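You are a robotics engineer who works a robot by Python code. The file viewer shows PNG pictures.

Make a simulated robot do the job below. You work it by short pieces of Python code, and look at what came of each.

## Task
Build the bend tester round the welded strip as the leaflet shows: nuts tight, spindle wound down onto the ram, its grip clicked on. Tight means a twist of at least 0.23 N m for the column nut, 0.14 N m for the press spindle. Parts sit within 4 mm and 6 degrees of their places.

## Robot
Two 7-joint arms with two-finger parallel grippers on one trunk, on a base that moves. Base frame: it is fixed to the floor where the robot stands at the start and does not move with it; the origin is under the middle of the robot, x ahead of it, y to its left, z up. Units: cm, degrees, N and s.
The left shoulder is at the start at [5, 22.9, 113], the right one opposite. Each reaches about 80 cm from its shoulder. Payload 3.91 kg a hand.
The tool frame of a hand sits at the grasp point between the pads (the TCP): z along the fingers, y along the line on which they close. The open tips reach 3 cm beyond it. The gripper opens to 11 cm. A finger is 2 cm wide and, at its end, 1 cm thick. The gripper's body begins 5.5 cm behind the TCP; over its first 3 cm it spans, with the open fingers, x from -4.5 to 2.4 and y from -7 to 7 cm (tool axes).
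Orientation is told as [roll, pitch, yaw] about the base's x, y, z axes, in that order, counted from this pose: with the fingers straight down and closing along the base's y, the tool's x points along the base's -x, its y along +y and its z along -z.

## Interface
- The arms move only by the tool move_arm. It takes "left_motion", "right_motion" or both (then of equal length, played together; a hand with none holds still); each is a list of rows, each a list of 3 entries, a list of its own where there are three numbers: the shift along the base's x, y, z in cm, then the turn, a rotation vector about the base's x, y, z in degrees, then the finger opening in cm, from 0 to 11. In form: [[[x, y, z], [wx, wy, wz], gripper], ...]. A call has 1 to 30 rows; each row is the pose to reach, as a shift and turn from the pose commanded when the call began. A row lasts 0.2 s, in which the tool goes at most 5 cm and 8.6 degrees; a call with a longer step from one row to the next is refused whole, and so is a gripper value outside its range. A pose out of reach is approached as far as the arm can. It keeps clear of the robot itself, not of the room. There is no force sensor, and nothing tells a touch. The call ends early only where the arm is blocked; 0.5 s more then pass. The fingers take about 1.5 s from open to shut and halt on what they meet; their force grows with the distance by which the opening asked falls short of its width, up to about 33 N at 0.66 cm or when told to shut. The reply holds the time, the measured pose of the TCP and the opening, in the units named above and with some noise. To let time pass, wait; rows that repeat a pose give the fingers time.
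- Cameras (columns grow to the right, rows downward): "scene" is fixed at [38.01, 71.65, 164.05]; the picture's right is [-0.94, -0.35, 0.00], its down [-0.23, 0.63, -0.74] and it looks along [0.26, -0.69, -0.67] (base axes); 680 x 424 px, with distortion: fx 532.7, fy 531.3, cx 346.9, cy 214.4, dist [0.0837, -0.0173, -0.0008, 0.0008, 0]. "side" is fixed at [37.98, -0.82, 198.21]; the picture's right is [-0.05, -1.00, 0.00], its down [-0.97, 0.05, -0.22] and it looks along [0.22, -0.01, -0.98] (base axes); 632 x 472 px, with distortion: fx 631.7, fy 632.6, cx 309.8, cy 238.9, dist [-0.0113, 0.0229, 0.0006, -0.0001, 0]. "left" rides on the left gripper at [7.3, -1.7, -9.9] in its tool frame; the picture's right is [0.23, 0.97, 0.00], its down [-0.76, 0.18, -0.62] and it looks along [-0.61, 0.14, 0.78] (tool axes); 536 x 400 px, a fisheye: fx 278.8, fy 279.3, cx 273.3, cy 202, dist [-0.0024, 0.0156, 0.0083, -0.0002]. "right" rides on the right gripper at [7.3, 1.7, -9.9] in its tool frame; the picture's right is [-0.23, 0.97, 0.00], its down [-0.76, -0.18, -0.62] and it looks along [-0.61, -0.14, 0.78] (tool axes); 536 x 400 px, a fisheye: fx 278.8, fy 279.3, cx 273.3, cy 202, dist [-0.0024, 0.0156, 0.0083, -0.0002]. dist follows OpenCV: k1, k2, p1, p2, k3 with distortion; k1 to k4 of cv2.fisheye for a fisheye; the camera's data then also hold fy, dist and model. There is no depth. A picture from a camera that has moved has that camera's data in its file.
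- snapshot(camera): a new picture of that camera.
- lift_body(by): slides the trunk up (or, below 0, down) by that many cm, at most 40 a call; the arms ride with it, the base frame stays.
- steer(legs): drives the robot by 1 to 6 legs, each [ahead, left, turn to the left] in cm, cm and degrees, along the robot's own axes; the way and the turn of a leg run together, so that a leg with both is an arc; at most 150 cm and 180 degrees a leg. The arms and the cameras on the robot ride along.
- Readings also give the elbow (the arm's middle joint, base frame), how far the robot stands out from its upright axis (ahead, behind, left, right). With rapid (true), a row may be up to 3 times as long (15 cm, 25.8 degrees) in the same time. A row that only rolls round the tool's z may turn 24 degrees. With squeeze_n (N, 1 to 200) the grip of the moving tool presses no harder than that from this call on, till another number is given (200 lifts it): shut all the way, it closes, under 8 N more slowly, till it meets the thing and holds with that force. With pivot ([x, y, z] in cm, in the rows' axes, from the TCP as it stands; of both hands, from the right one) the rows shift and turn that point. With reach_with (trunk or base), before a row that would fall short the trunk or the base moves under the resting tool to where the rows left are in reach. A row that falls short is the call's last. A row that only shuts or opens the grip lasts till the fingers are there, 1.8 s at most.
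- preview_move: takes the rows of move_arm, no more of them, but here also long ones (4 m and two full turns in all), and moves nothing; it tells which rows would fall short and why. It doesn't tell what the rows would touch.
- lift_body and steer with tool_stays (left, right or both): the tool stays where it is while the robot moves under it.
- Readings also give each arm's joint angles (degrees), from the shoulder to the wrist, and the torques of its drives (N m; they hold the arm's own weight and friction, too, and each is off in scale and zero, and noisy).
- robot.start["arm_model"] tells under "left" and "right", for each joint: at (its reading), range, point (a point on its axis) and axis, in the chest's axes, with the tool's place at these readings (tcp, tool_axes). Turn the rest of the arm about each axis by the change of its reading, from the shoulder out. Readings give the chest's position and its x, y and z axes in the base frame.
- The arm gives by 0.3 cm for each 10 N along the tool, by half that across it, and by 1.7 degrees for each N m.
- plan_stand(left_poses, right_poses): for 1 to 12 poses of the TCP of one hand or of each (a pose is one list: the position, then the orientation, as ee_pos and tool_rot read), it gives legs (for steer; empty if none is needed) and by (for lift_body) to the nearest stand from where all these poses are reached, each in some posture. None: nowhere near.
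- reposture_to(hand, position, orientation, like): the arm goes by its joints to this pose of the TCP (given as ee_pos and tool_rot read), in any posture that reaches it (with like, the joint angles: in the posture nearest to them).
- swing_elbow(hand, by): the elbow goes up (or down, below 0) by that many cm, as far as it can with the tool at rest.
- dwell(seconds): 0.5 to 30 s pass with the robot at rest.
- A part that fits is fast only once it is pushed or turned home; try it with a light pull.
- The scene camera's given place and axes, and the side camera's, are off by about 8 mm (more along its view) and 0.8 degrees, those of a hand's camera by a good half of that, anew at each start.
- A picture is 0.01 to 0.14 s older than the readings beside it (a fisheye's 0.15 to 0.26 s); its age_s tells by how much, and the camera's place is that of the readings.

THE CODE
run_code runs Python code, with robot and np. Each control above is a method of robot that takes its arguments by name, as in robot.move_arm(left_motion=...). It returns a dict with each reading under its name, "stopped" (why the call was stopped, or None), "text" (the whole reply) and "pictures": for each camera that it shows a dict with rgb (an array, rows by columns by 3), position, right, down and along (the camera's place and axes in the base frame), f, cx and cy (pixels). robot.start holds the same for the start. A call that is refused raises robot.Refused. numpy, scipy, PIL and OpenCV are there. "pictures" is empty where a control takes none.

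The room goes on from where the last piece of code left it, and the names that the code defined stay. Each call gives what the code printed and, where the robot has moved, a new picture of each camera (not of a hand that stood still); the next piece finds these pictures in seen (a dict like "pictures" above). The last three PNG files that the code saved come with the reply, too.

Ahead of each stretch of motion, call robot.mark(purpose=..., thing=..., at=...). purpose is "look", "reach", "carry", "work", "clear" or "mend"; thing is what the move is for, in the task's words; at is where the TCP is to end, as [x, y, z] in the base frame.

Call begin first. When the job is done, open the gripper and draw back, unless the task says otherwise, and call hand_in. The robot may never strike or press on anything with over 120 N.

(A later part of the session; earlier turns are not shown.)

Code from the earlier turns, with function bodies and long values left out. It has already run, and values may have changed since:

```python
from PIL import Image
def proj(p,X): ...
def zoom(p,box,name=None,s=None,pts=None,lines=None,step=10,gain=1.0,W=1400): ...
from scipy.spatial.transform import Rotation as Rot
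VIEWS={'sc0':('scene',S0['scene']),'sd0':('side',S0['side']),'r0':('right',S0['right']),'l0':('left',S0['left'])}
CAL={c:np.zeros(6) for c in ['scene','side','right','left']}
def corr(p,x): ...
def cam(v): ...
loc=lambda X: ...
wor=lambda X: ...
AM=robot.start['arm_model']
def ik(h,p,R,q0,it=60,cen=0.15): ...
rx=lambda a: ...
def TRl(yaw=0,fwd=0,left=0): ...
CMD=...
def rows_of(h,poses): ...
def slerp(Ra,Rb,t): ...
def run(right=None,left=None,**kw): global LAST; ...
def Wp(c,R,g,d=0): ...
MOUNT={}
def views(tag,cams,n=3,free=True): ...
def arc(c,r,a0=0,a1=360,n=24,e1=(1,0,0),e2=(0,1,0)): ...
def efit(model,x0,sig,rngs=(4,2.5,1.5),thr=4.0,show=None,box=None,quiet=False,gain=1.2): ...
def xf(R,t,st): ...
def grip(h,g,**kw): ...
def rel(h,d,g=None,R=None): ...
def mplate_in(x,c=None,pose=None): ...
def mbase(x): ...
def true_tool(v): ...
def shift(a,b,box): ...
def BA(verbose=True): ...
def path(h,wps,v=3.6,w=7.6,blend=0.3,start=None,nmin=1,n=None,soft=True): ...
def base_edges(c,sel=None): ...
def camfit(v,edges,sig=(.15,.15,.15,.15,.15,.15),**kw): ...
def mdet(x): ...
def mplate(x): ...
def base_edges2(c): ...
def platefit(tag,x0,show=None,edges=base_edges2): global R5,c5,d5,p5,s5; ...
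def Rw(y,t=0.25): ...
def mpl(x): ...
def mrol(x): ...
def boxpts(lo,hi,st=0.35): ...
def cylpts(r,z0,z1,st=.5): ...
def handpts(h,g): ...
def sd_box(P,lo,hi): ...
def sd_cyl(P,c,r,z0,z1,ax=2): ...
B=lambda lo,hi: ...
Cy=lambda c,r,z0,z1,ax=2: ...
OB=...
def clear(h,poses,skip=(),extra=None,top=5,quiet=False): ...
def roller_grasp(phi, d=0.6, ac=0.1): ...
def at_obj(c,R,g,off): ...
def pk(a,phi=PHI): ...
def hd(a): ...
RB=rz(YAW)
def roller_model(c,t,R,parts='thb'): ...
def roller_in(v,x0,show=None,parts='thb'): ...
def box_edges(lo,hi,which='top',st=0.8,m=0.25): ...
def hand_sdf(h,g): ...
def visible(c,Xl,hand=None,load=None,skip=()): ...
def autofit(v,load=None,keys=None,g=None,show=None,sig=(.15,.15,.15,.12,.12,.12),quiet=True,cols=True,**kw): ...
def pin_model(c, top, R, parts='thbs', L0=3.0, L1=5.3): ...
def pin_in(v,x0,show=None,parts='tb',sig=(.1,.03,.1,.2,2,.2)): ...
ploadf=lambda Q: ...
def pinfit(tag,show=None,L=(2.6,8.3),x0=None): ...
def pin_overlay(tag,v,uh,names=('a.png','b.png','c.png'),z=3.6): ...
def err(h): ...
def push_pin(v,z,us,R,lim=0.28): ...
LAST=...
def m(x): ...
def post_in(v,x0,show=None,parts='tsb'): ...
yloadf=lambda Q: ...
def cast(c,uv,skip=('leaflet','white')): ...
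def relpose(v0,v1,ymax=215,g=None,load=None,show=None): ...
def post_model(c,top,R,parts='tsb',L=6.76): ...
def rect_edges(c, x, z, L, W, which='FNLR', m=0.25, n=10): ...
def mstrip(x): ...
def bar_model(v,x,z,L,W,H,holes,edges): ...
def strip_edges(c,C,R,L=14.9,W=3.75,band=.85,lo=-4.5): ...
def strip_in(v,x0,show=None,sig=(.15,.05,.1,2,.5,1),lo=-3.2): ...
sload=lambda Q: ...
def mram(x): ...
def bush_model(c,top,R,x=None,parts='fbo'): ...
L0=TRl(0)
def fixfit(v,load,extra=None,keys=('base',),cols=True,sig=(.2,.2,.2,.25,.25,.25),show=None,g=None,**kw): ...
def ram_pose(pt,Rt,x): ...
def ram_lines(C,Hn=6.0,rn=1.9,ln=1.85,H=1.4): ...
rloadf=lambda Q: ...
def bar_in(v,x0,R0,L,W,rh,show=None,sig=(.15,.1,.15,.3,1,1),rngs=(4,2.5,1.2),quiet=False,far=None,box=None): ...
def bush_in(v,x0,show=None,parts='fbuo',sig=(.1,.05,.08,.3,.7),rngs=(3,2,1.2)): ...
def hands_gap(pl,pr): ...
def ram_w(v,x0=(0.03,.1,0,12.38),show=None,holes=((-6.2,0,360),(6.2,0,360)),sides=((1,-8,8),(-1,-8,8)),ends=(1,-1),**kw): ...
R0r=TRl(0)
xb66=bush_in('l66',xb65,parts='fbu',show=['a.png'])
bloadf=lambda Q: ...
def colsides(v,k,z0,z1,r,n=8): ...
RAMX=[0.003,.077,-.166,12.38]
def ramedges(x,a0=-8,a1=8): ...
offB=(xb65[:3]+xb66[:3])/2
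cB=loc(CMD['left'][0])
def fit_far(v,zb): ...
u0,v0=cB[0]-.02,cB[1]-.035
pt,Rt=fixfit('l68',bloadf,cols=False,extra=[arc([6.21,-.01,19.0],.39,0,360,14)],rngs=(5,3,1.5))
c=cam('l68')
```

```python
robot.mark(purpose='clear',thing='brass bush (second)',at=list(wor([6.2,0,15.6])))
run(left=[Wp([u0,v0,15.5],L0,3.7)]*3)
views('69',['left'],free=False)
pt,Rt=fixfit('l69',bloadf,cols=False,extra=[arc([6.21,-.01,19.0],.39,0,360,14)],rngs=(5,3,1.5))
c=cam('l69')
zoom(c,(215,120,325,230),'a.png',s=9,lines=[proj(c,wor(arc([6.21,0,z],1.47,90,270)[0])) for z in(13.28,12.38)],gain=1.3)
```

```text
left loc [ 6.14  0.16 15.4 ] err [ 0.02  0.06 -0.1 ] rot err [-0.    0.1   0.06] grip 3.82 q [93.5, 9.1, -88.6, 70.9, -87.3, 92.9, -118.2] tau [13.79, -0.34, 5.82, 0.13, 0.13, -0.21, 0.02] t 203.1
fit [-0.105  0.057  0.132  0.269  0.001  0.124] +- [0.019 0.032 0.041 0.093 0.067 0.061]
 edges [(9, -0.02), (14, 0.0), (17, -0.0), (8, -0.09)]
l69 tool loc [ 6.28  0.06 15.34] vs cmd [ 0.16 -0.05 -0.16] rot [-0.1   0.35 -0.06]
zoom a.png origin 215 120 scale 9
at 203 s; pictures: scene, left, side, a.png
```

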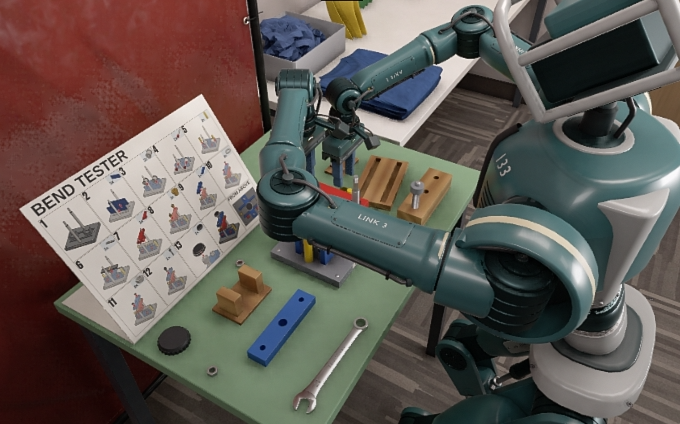

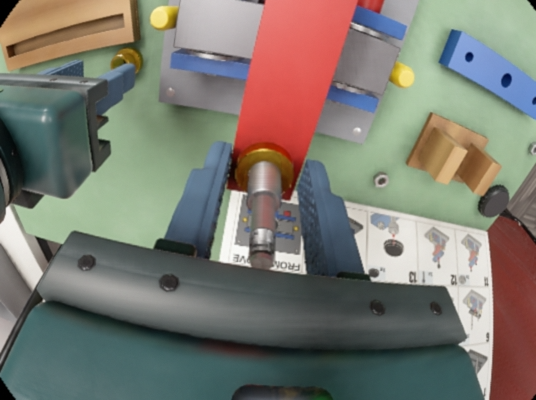

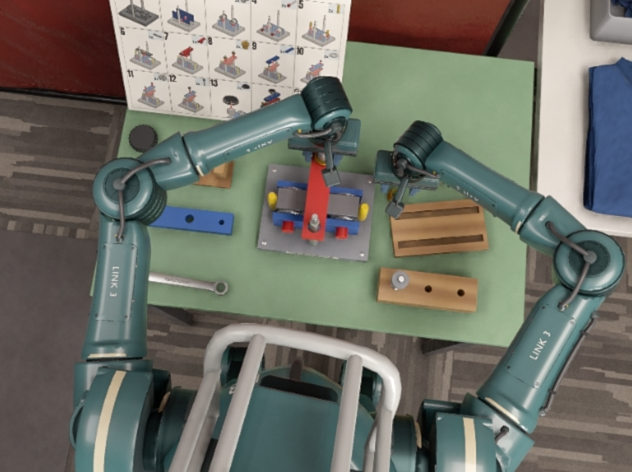

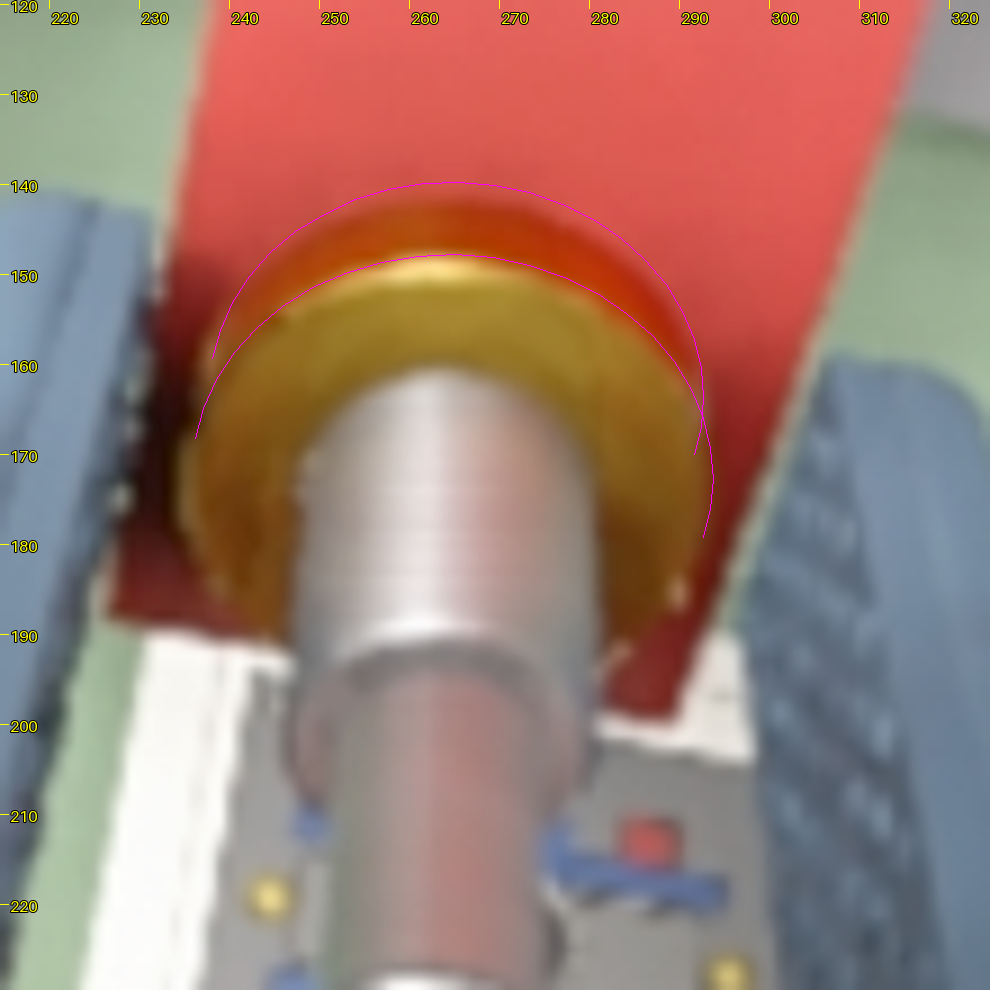

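```python
OB['bushF']=Cy([6.21,0],1.5,12.38,13.3)
c=cam('r64')
def upbush(c,x):
    top=wor([x[0],x[1],x[2]]); e1,e2=RB[:,0],RB[:,1]
    return [(c,)+arc(top,.82,0,360,16,e1,e2),(c,)+arc(top,1.06,-60,60,10,e1,e2),(c,)+arc(top-[0,0,1.4],1.49,60,120,6,e1,e2),(c,)+arc(top-[0,0,1.4],1.49,-120,-60,6,e1,e2)]
xu=efit(lambda x:upbush(c,x),[5.1,-14.6,.45],[.3,.3,.04],rngs=(4,2,1.2),show=['a.png']); print('tool',loc(true_tool('r64')[0]),'cmd',loc(CMD['right'][0]))
print({h:(AM[h]['lo'],AM[h]['hi']) for h in AM})
RH=rx(90)@TRl(0); LH=rx(-90)@TRl(90); print(RH,LH)
HO=np.array([-3,0,28.])
pl=path('left',[Wp([u0,v0,23.5],L0,3.7),Wp([1,7,28],slerp(L0,LH,.45),4.6),Wp(HO+[0,7,0],LH,4.6)],blend=.4,v=3.2)
clear('left',pl); print(len(pl),robot.preview_move(left_motion=rows_of('left',pl))['text'])
pr=path('right',[Wp([5.1,-14.6,16],R0r,0),Wp([0,-11,27],slerp(R0r,RH,.6),0),Wp(HO+[0,-4,0],RH,0)],blend=.4,v=3.2)
clear('right',pr); print(len(pr),robot.preview_move(right_motion=rows_of('right',pr))['text'])
def simq(h,poses):
    q=np.array(LAST[h+'_joint angles'],float); Cp=np.array(LAST['chest position']); CA=np.array(LAST['chest axes']).T
    for i,(p,R,g) in enumerate(poses):
        q,e,m=ik(h,CA.T@(p-Cp),CA.T@R,q,it=15)
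        if i%4==0 or i==len(poses)-1: print(i,np.round(q),round(e,2),round(m))
simq('left',pl); simq('right',pr)
```

```text
fit [  5.17  -14.633   0.432] +- [0.022 0.009 0.041]
 edges [(16, 0.18), (10, 0.1), (6, -0.1), (6, 0.06)]
zoom None origin 239 101 scale 13
tool [  5.05 -14.55   6.57] cmd [  5.15 -14.48   6.6 ]
{'left': (array([ -66.,  -23., -147.,    2., -164., -115., -172.]), array([170., 147., 147., 144., 164., 115., 172.])), 'right': (array([ -66.,  -23., -147.,    2., -164., -115., -172.]), array([170., 147., 147., 144., 164., 115., 172.]))}
[[-1.  0.  0.]
 [ 0.  0.  1.]
 [ 0.  1. -0.]] [[-0. -1.  0.]
 [-0.  0. -1.]
 [ 1. -0. -0.]]
clearance ['finger-bushF 0.46 @0', 'finger-colF 0.95 @0', 'finger-studF 1.20 @2', 'finger-ram 1.31 @0', 'body-studF 3.27 @0']
23 every row is in reach
clearance ['finger-plF 3.72 @0', 'finger-postR 4.11 @0', 'finger-bushR 4.37 @0', 'finger-strip 4.57 @0', 'finger-rolRf 4.89 @0']
19 every row is in reach
0 [  97.    9.  -92.   71.  -83.   92. -118.] 0.0 23
4 [ 107.   12.  -94.   69.  -66.   93. -117.] 0.0 22
8 [ 104.   27.  -89.   76.  -49.   89. -104.] 0.0 26
12 [ 95.  40. -82.  86. -37.  78. -91.] 0.0 37
16 [ 81.  51. -74.  99. -27.  59. -81.] 0.0 45
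20 [ 68.  57. -67. 111. -19.  40. -78.] 0.0 33
22 [ 66.  57. -66. 111. -20.  40. -77.] 0.0 33
0 [  97.   31. -108.   88.  -83.   76. -124.] 0.0 39
4 [ 101.   37.  -95.   91.  -77.   84. -126.] 0.0 31
8 [  92.   49.  -78.   99.  -63.   73. -130.] 0.0 42
12 [  70.   52.  -58.  107.  -52.   57. -136.] 0.0 36
16 [  44.   39.  -35.  112.  -57.   50. -139.] 0.0 32
18 [  40.   35.  -30.  112.  -62.   54. -136.] 0.0 32
at 203 s; pictures: scene, side, a.png
```

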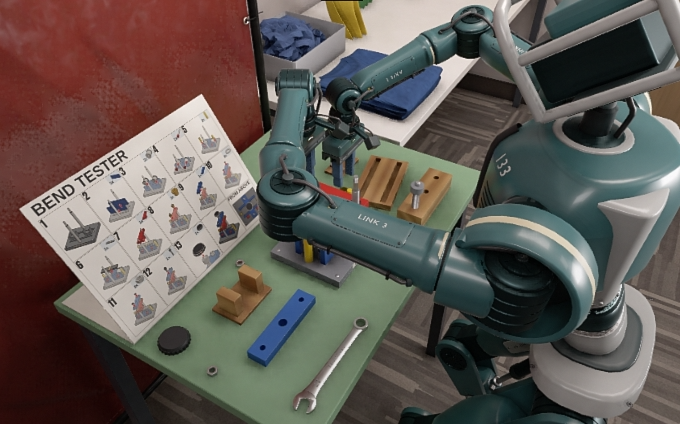

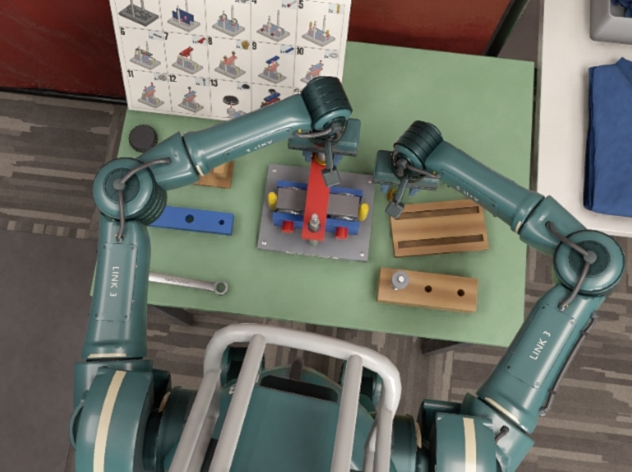

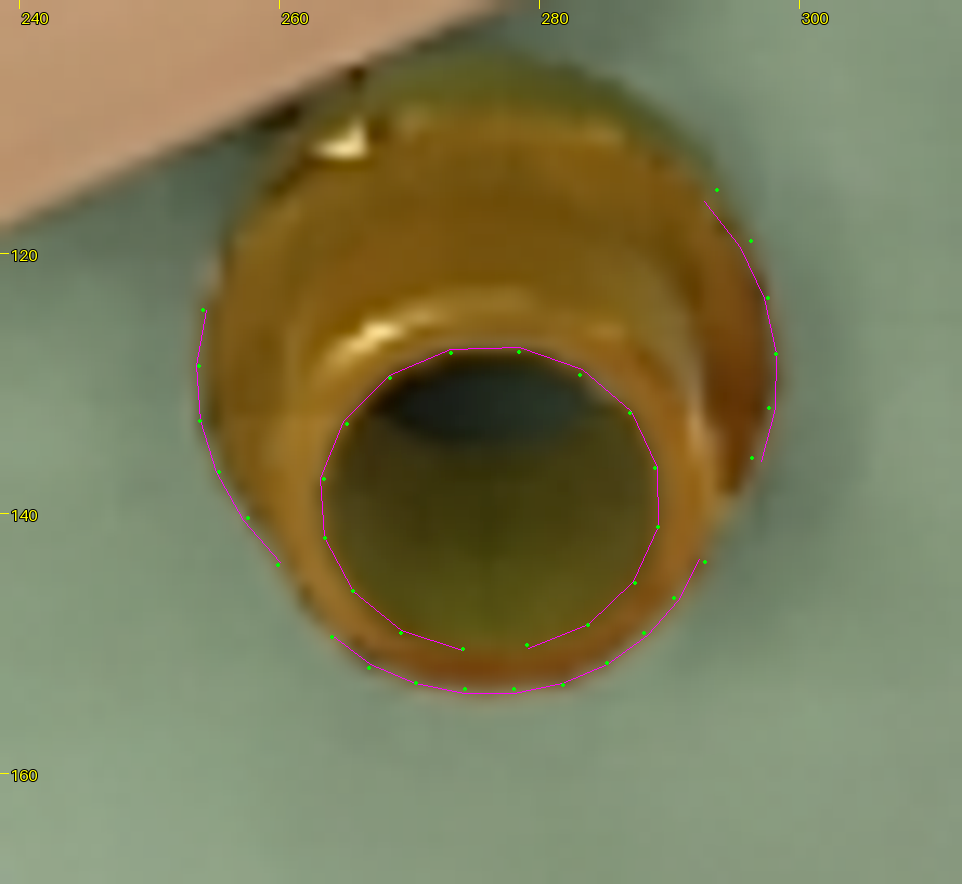

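```python
pl=path('left',[Wp([u0,v0,23.5],L0,3.7),Wp([1,7,28],slerp(L0,LH,.45),4.6),Wp(HO+[0,6.5,0],LH,4.6)],blend=.4,v=3.2)
pr=path('right',[Wp([5.26,-14.56,2.12],R0r,3.4)],v=1.2)
clear('right',pr,skip=('bushR',))
robot.mark(purpose='mend',thing='dropped brass bush',at=list(wor([5.17,-14.63,2.05])))
run(left=pl,right=pr)
views('70',['right'])
c=cam('r70'); xu=efit(lambda x:upbush(c,x)[:2],xu,[.3,.3,.04],rngs=(4,2,1.2)); print('tool',loc(true_tool('r70')[0]))
grip('right',0)
views('71',['right'])
def up_in(v,x0,show=None):
    h=VIEWS[v][0]; c=dict(corr(MOUNT[h],CAL[h]),rgb=VIEWS[v][1]['rgb'])
    def m(x):
        R=Rot.from_rotvec(np.radians([x[3],x[4],0])).as_matrix(); e1,e2,ax=R.T; top=x[:3]
        return [(c,)+arc(top,.82,0,360,16,e1,e2),(c,)+arc(top,1.06,120,240,10,e1,e2),(c,)+arc(top+2.3*ax,1.47,-30,50,8,e1,e2)]
    return efit(m,x0,[.1,.05,.1,.3,1],show=show,rngs=(4,2,1.2))
xu71=up_in('r71',[0,0,1.6,0,0],show=['a.png'])
```

```text
clearance ['finger-rack -0.46 @7', 'finger-table 1.04 @7', 'finger-base 1.34 @3', 'body-strip 2.35 @7', 'body-postR 2.37 @7']
right loc [  5.36 -14.63   2.02] err [ 0.1  -0.07 -0.1 ] rot err [-0.1   0.   -0.14] grip 3.48 q [93.5, 28.5, -114.2, 85.3, -84.8, 68.0, -124.6] tau [14.9, -0.66, 4.27, -0.28, 0.09, -0.05, -0.06] t 207.9
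left loc [-2.97  6.35 28.02] err [ 0.03 -0.15  0.02] rot err [-0.2  -0.23  0.06] grip 4.6 q [57.2, 53.5, -55.3, 111.0, -30.3, 41.9, -70.2] tau [9.73, 2.23, 6.1, 1.96, 0.7, -0.38, 0.02] t 207.9
fit [  5.229 -14.6     0.393] +- [0.037 0.012 0.055]
 edges [(16, -0.13), (10, 0.49)]
tool [  5.26 -14.62   2.04]
right loc [  5.36 -14.62   2.03] err [ 0.1  -0.06 -0.09] rot err [-0.1   0.   -0.14] grip 2.02 q [93.5, 28.5, -114.2, 85.3, -84.8, 68.0, -124.6] tau [14.77, -0.31, 4.17, -0.35, 0.07, -0.01, -0.07] t 208.7
fit [ 0.069 -0.001  1.594 -0.14   1.106] +- [0.029 0.011 0.045 0.315 0.473]
 edges [(16, 0.33), (10, -0.29), (8, 0.08)]
zoom None origin 244 113 scale 9
at 209 s; pictures: scene, right, left, side, a.png
```

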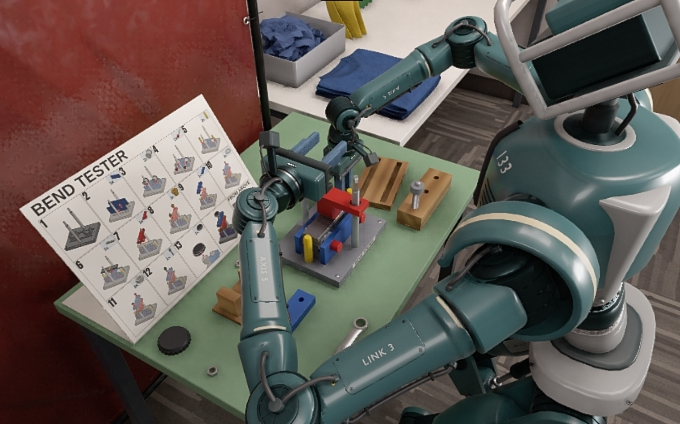

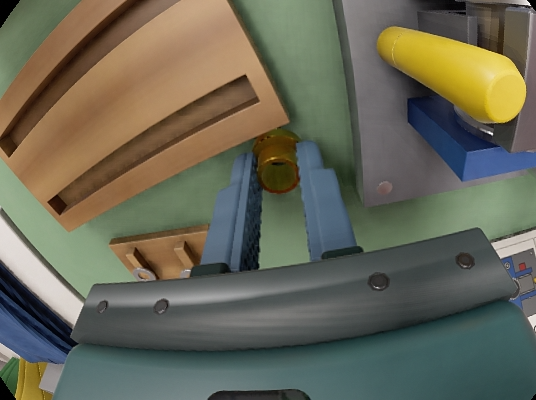

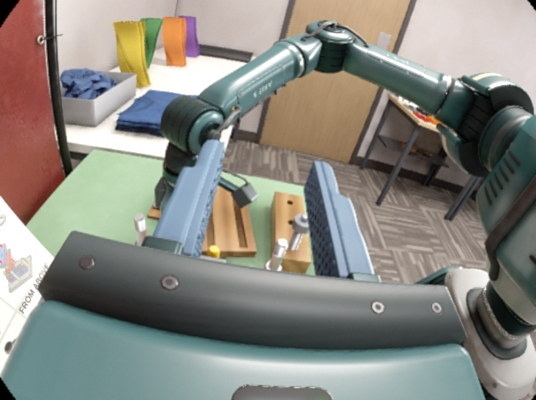

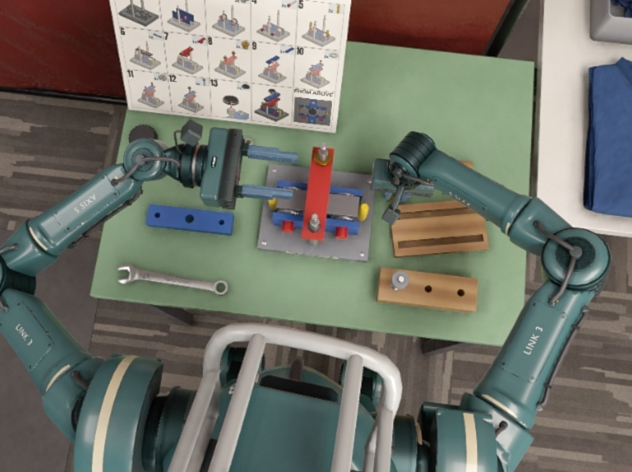

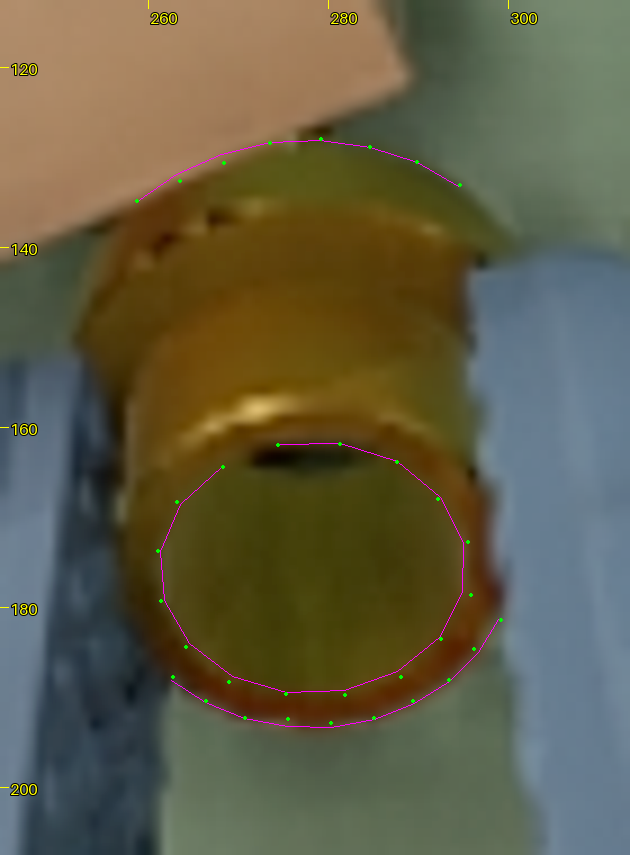

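```python
OB.pop('bushR',None)
offU=np.array([.04,0,3.9]); uload=np.r_[cylpts(1.1,1.6,3.0),cylpts(1.5,3.0,3.9)]
pr=path('right',[Wp([5.3,-14.56,15],R0r,0),Wp([0,-11,27],slerp(R0r,RH,.6),0),Wp(HO+[0.04,-2.6,0],RH,0)],blend=.4,v=2.8,w=7)
clear('right',pr,extra=uload,skip=('rack','table')); hands_gap([CMD['left']],pr); print(robot.preview_move(right_motion=rows_of('right',pr))['text'])
robot.mark(purpose='mend',thing='dropped brass bush: pass to the left hand to turn it over',at=list(pr[-1][0]))
run(right=pr)
views('72',['right','left','side','scene'])
xu72=up_in('r72',xu71)
for k in('l72','r72'): Image.fromarray(VIEWS[k][1]['rgb']).resize((1072,800),Image.BICUBIC).save(k+'.png')
pt,Rt=true_tool('r72'); F=pt+Rt@offU; pl_,Rl_=true_tool('l72'); print('flange face',loc(F),'in left tool',(F-pl_)@Rl_,'axis in left',Rt[:,2]@Rl_)
```

```text
clearance ['load-base 2.56 @0', 'body-postR 2.90 @0', 'body-strip 3.03 @0', 'finger-base 3.12 @0', 'body-plF 3.94 @0']
hands gap [14.2 14.1 14.1 14.1 13.4 13.3 13.5 13.5 13.8 14.1 14.6 13.4 12.3 11.1  9.8  8.2  6.7  5.3  4.3  3.8  3.6  3.6]
every row is in reach
right loc [-2.98 -2.73 27.94] err [-0.02 -0.13 -0.06] rot err [ 0.2  -0.   -0.04] grip 2.02 q [62.7, 48.8, -62.0, 111.6, -32.3, 34.9, -158.1] tau [11.56, 0.8, 4.8, 1.46, 0.96, -0.33, -0.05] t 213.5
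fit [ 0.111 -0.014  1.533 -0.148  0.836] +- [0.028 0.009 0.042 0.278 0.449]
 edges [(16, 0.02), (10, 0.13), (7, -0.05)]
flange face [-3.04  1.22 27.94] in left tool [-0.11  0.13  5.19] axis in left [ 0. -0. -1.]
at 214 s; pictures: scene, right, side, l72.png, r72.png
```

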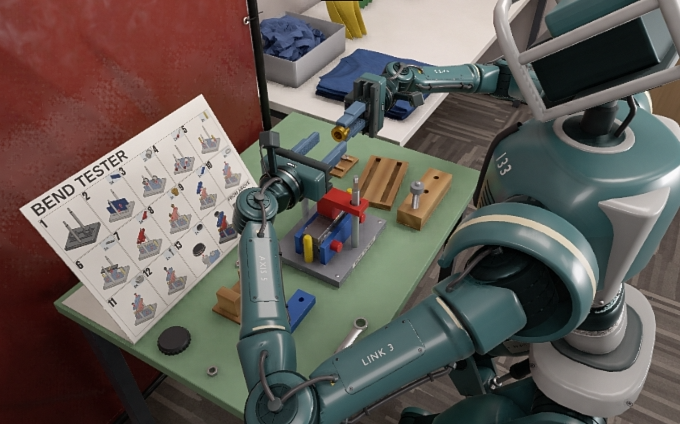

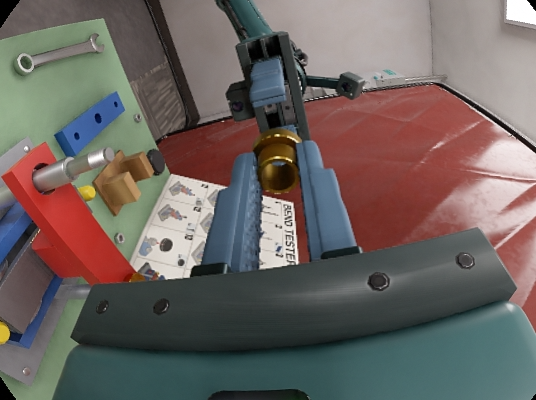

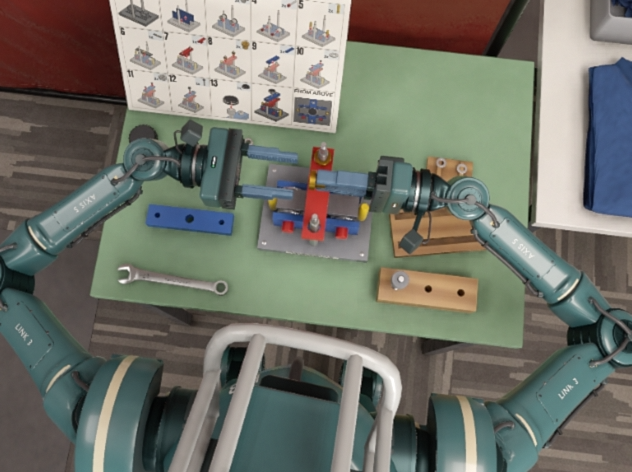

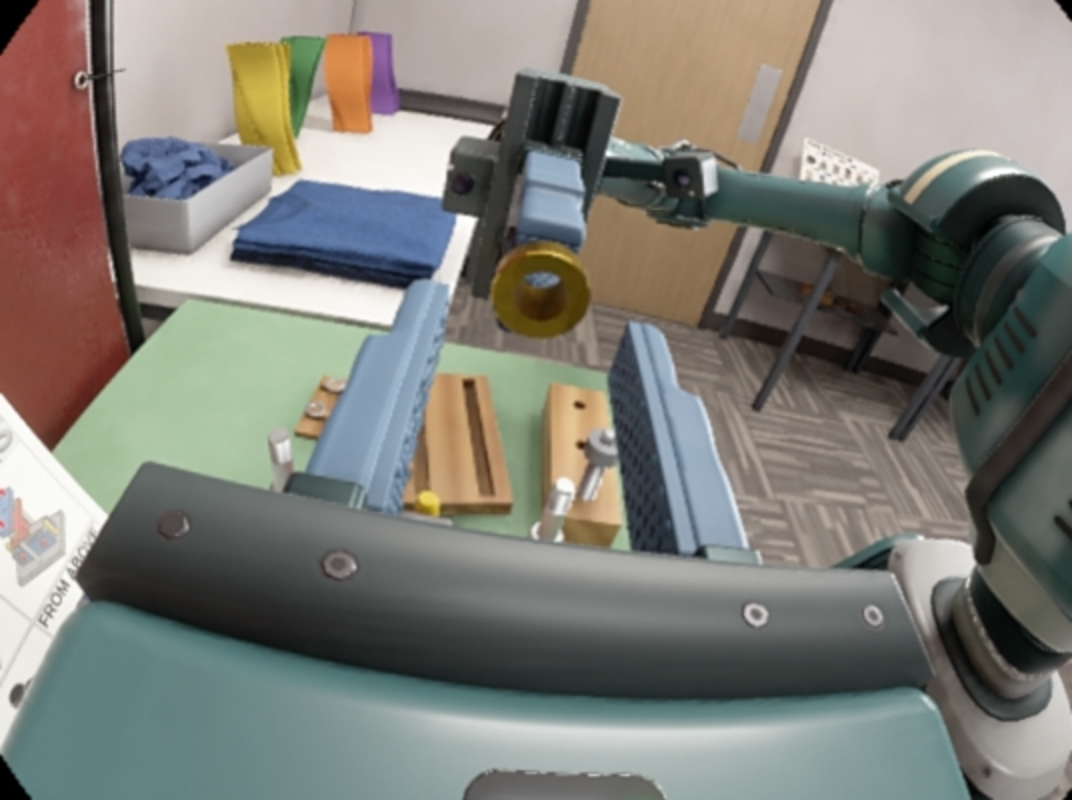

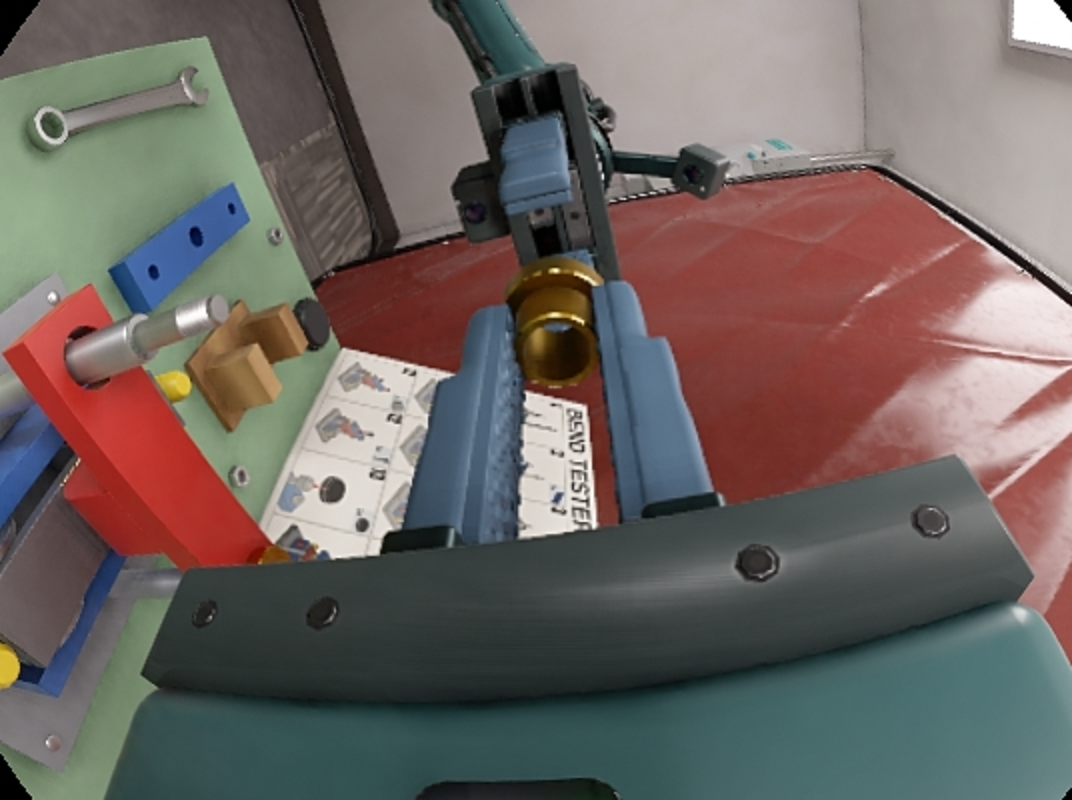

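```python
xh=bush_in('l72',[-.1,.1,5.2,0,0],parts='fFb',sig=(.2,.2,.06,.2,.2),show=['a.png'],rngs=(4,2,1.2))
Rl=CMD['left'][1]
tgt=(CMD['left'][0]+Rl@np.array([xh[0],xh[1],xh[2]-1.35]),Rl,4.6)
pl=path('left',[tgt],v=1.2); hands_gap(pl,[(CMD['right'][0],CMD['right'][1],2.1)])
print(loc(tgt[0]),robot.preview_move(left_motion=rows_of('left',pl))['text'])
```

```text
fit [-0.043  0.195  5.161 -0.041  0.023] +- [0.031 0.012 0.057 0.204 0.199]
 edges [(12, -0.07), (12, -0.09), (16, -0.18)]
zoom None origin 231 111 scale 12
hands gap [3.3 2.7 2.  1.6 1.3 1.2 1.1 1.1]
[-3.2   2.69 27.96] every row is in reach
at 214 s; pictures: scene, side, a.png
```

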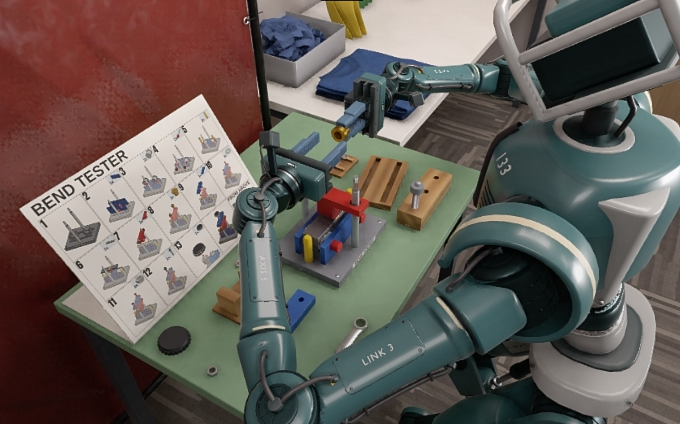

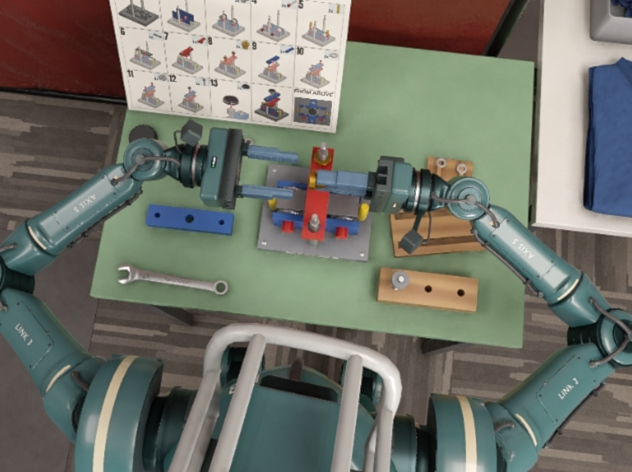

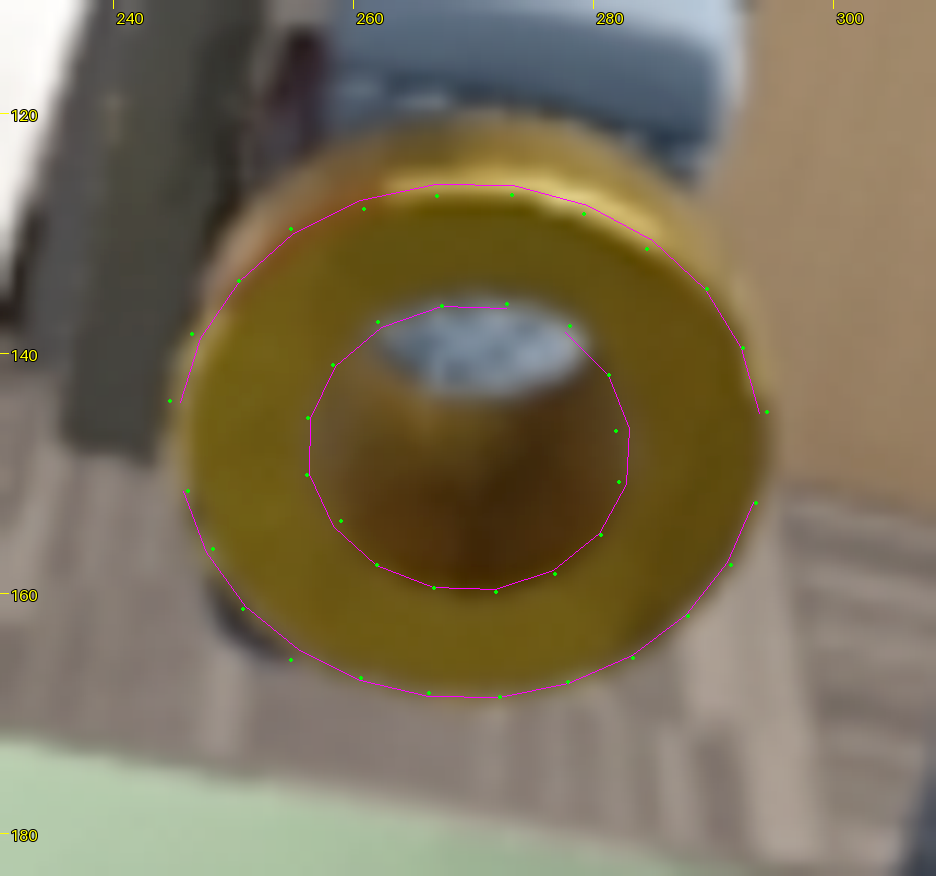

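```python
robot.mark(purpose='mend',thing='dropped brass bush: take it by the flange',at=list(tgt[0]))
r=run(left=pl)
views('73',['left'])
xh=bush_in('l73',[0,0,1.35,0,0],parts='fb',sig=(.2,.2,.1,.2,.2),rngs=(4,2,1.2))
print('right grip',LAST['right_grip_width'])
if not r['stopped'] and abs(xh[1])<.15 and abs(xh[0])<.25 and xh[2]<1.6:
    grip('left',0); print('right grip',LAST['right_grip_width'])
    views('74',['left','right'])
    xh=bush_in('l74',xh,parts='fb',sig=(.2,.2,.1,.2,.2),rngs=(4,2,1.2))
    for k in('l74','r74'): Image.fromarray(VIEWS[k][1]['rgb']).resize((1072,800),Image.BICUBIC).save(k+'.png')
```

```text
left loc [-3.11  2.72 28.05] err [0.09 0.03 0.09] rot err [-0.08 -0.18  0.06] grip 4.6 q [61.4, 48.9, -60.2, 111.7, -33.5, 36.1, -67.3] tau [9.8, 1.09, 6.18, 1.64, 0.65, -0.43, -0.02] t 215.2
fit [-0.046 -0.006  1.37   0.004 -0.011] +- [0.041 0.011 0.053 0.197 0.196]
 edges [(12, 0.06), (16, -0.08)]
right grip 2.02
left loc [-3.04  2.63 27.86] err [ 0.15 -0.06 -0.1 ] rot err [-0.04 -0.2   0.26] grip 2.86 q [61.4, 48.9, -60.2, 111.7, -33.5, 36.1, -67.3] tau [9.29, 1.42, 6.39, 1.75, 0.68, -0.66, -0.06] t 216.0
right grip 2.02
fit [ 0.129 -0.007  1.288  0.063 -0.074] +- [0.047 0.011 0.062 0.209 0.209]
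 edges [(11, -0.04), (15, -0.26)]
at 216 s; pictures: scene, left, side, l74.png, r74.png
```

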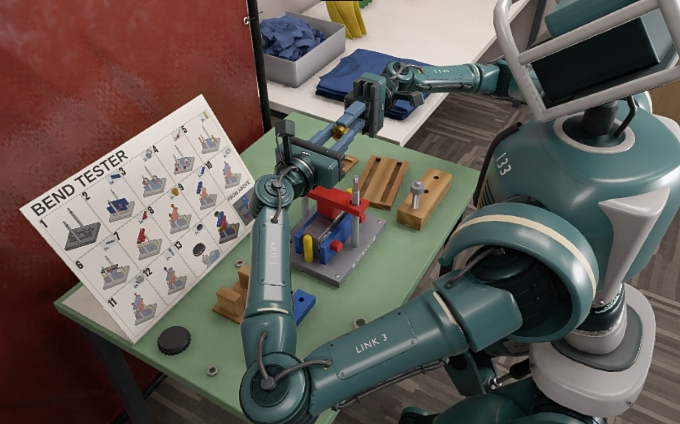

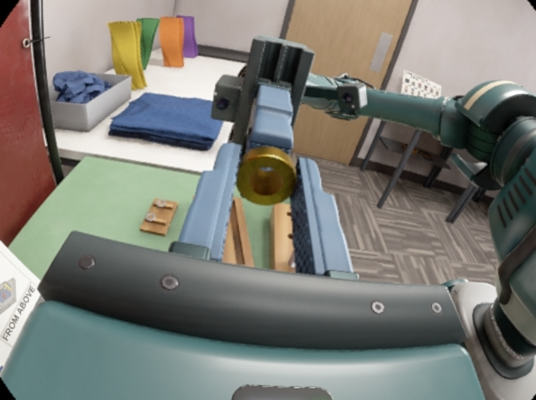

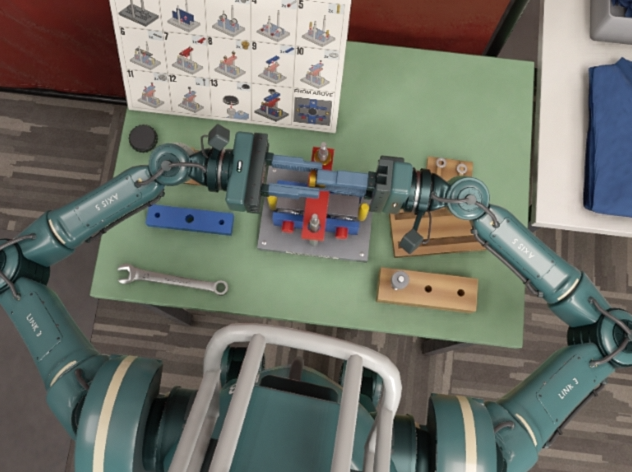

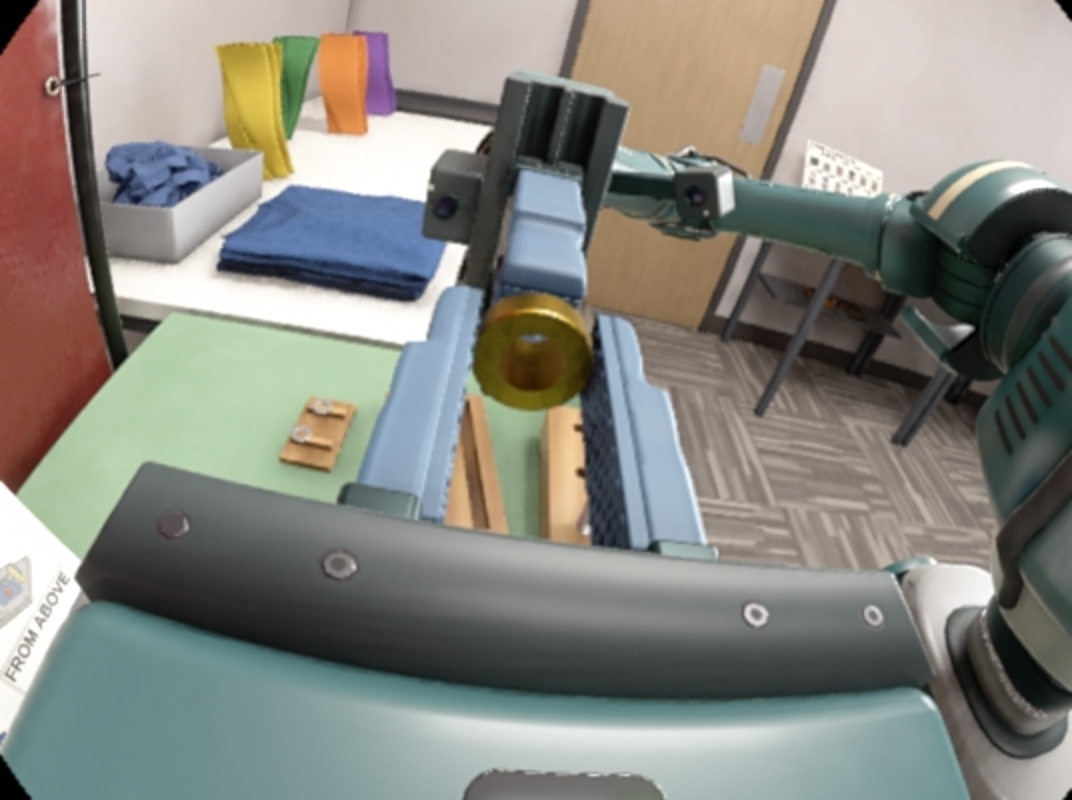

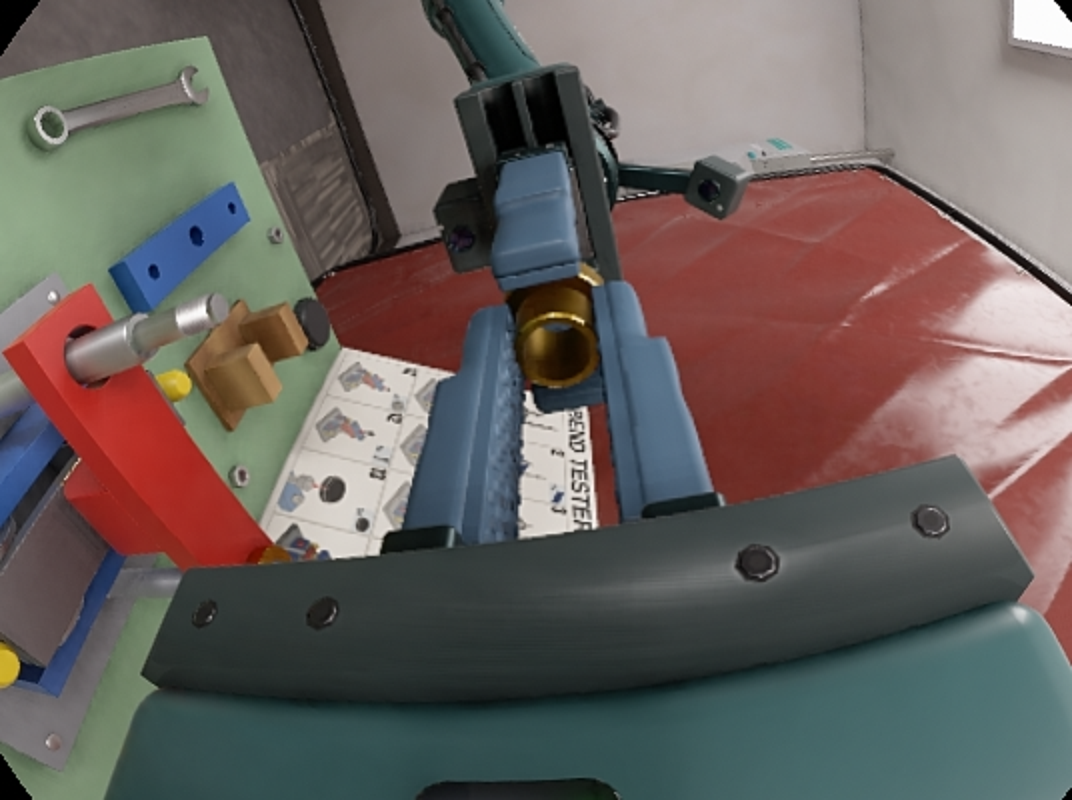

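```python
pt,Rt=fixfit('r74',None,cols=False,extra=[arc([-6.2,0,19.0],.39,0,360,14)]+colsides('r74',1,12.9,15.3,.8)+colsides('r74',1,15.9,17.4,.5),rngs=(5,3,1.5),g=2.0)
ram_w('r74',holes=((-6.2,100,290),),sides=((1,-8,3),(-1,-8,3)),ends=(-1,),show=['a.png'])
robot.mark(purpose='clear',thing='dropped brass bush',at=list(wor(HO+[0,-10,0])))
grip('right',3.6); print('left grip',LAST['left_grip_width'])
pr=path('right',[Wp(HO+[0.04,-9,0],RH,3.6),Wp([7,-20,19],slerp(RH,R0r,.6),3.6),Wp([12.8,-22.9,7.0],R0r,3.6)],blend=.45,v=3.2)
clear('right',pr); print(robot.preview_move(right_motion=rows_of('right',pr))['text'])
robot.mark(purpose='reach',thing='washer (first)',at=list(wor([12.8,-23,2.3])))
run(right=pr); print('left grip',LAST['left_grip_width'])
views('75',['left','right'])
xh=bush_in('l75',xh,parts='fbuo',sig=(.1,.1,.1,.5,1),rngs=(4,2,1.2),show=['b.png'])
Image.fromarray(VIEWS['r75'][1]['rgb']).resize((1072,800),Image.BICUBIC).save('c.png')
```

```text
fit [ 0.001  0.004 -0.069 -0.007 -0.093 -0.012] +- [0.043 0.031 0.08  0.128 0.082 0.065]
 edges [(2, 0.0), (5, 0.0), (14, 0.06), (14, -0.08), (7, -0.06), (8, 0.02), (6, -0.06), (7, 0.12)]
r74 tool loc [-3.04 -2.74 27.96] vs cmd [-0.08 -0.14 -0.04] rot [ 0.09 -0.01 -0.02]
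fit [-0.013  0.121 -0.3   12.319] +- [0.014 0.049 0.12  0.068]
 edges [(16, -0.02), (16, -0.19), (16, 0.12), (4, 0.06)]
zoom None origin 0 127 scale 5
holes [array([6.19, 0.09]), array([-6.21,  0.15])]
right loc [-2.97 -2.73 27.96] err [-0.01 -0.13 -0.04] rot err [ 0.2  -0.   -0.04] grip 3.6 q [62.7, 48.8, -62.0, 111.6, -32.2, 34.9, -158.2] tau [11.11, 1.05, 4.7, 1.49, 0.85, -0.31, -0.03] t 216.6
left grip 2.86
clearance ['finger-wrack 4.12 @17', 'finger-table 5.92 @17', 'finger-studN 6.54 @0', 'finger-rack 8.14 @17', 'body-studN 9.55 @0']
every row is in reach
right loc [ 12.7  -23.05   6.97] err [-0.1  -0.15 -0.03] rot err [ 0.2  -0.   -0.14] grip 3.6 q [84.5, 32.3, -90.0, 65.8, -93.1, 85.3, -146.0] tau [15.77, -0.37, 4.16, 0.4, 0.15, -0.06, -0.08] t 220.8
left grip 2.86
fit [ 0.106 -0.001  1.318  0.365 -0.372] +- [0.022 0.009 0.033 0.466 0.365]
 edges [(11, 0.07), (16, -0.18), (7, 0.07), (7, 0.05)]
zoom None origin 221 126 scale 9
at 221 s; pictures: scene, right, left, side, a.png, b.png, c.png
```

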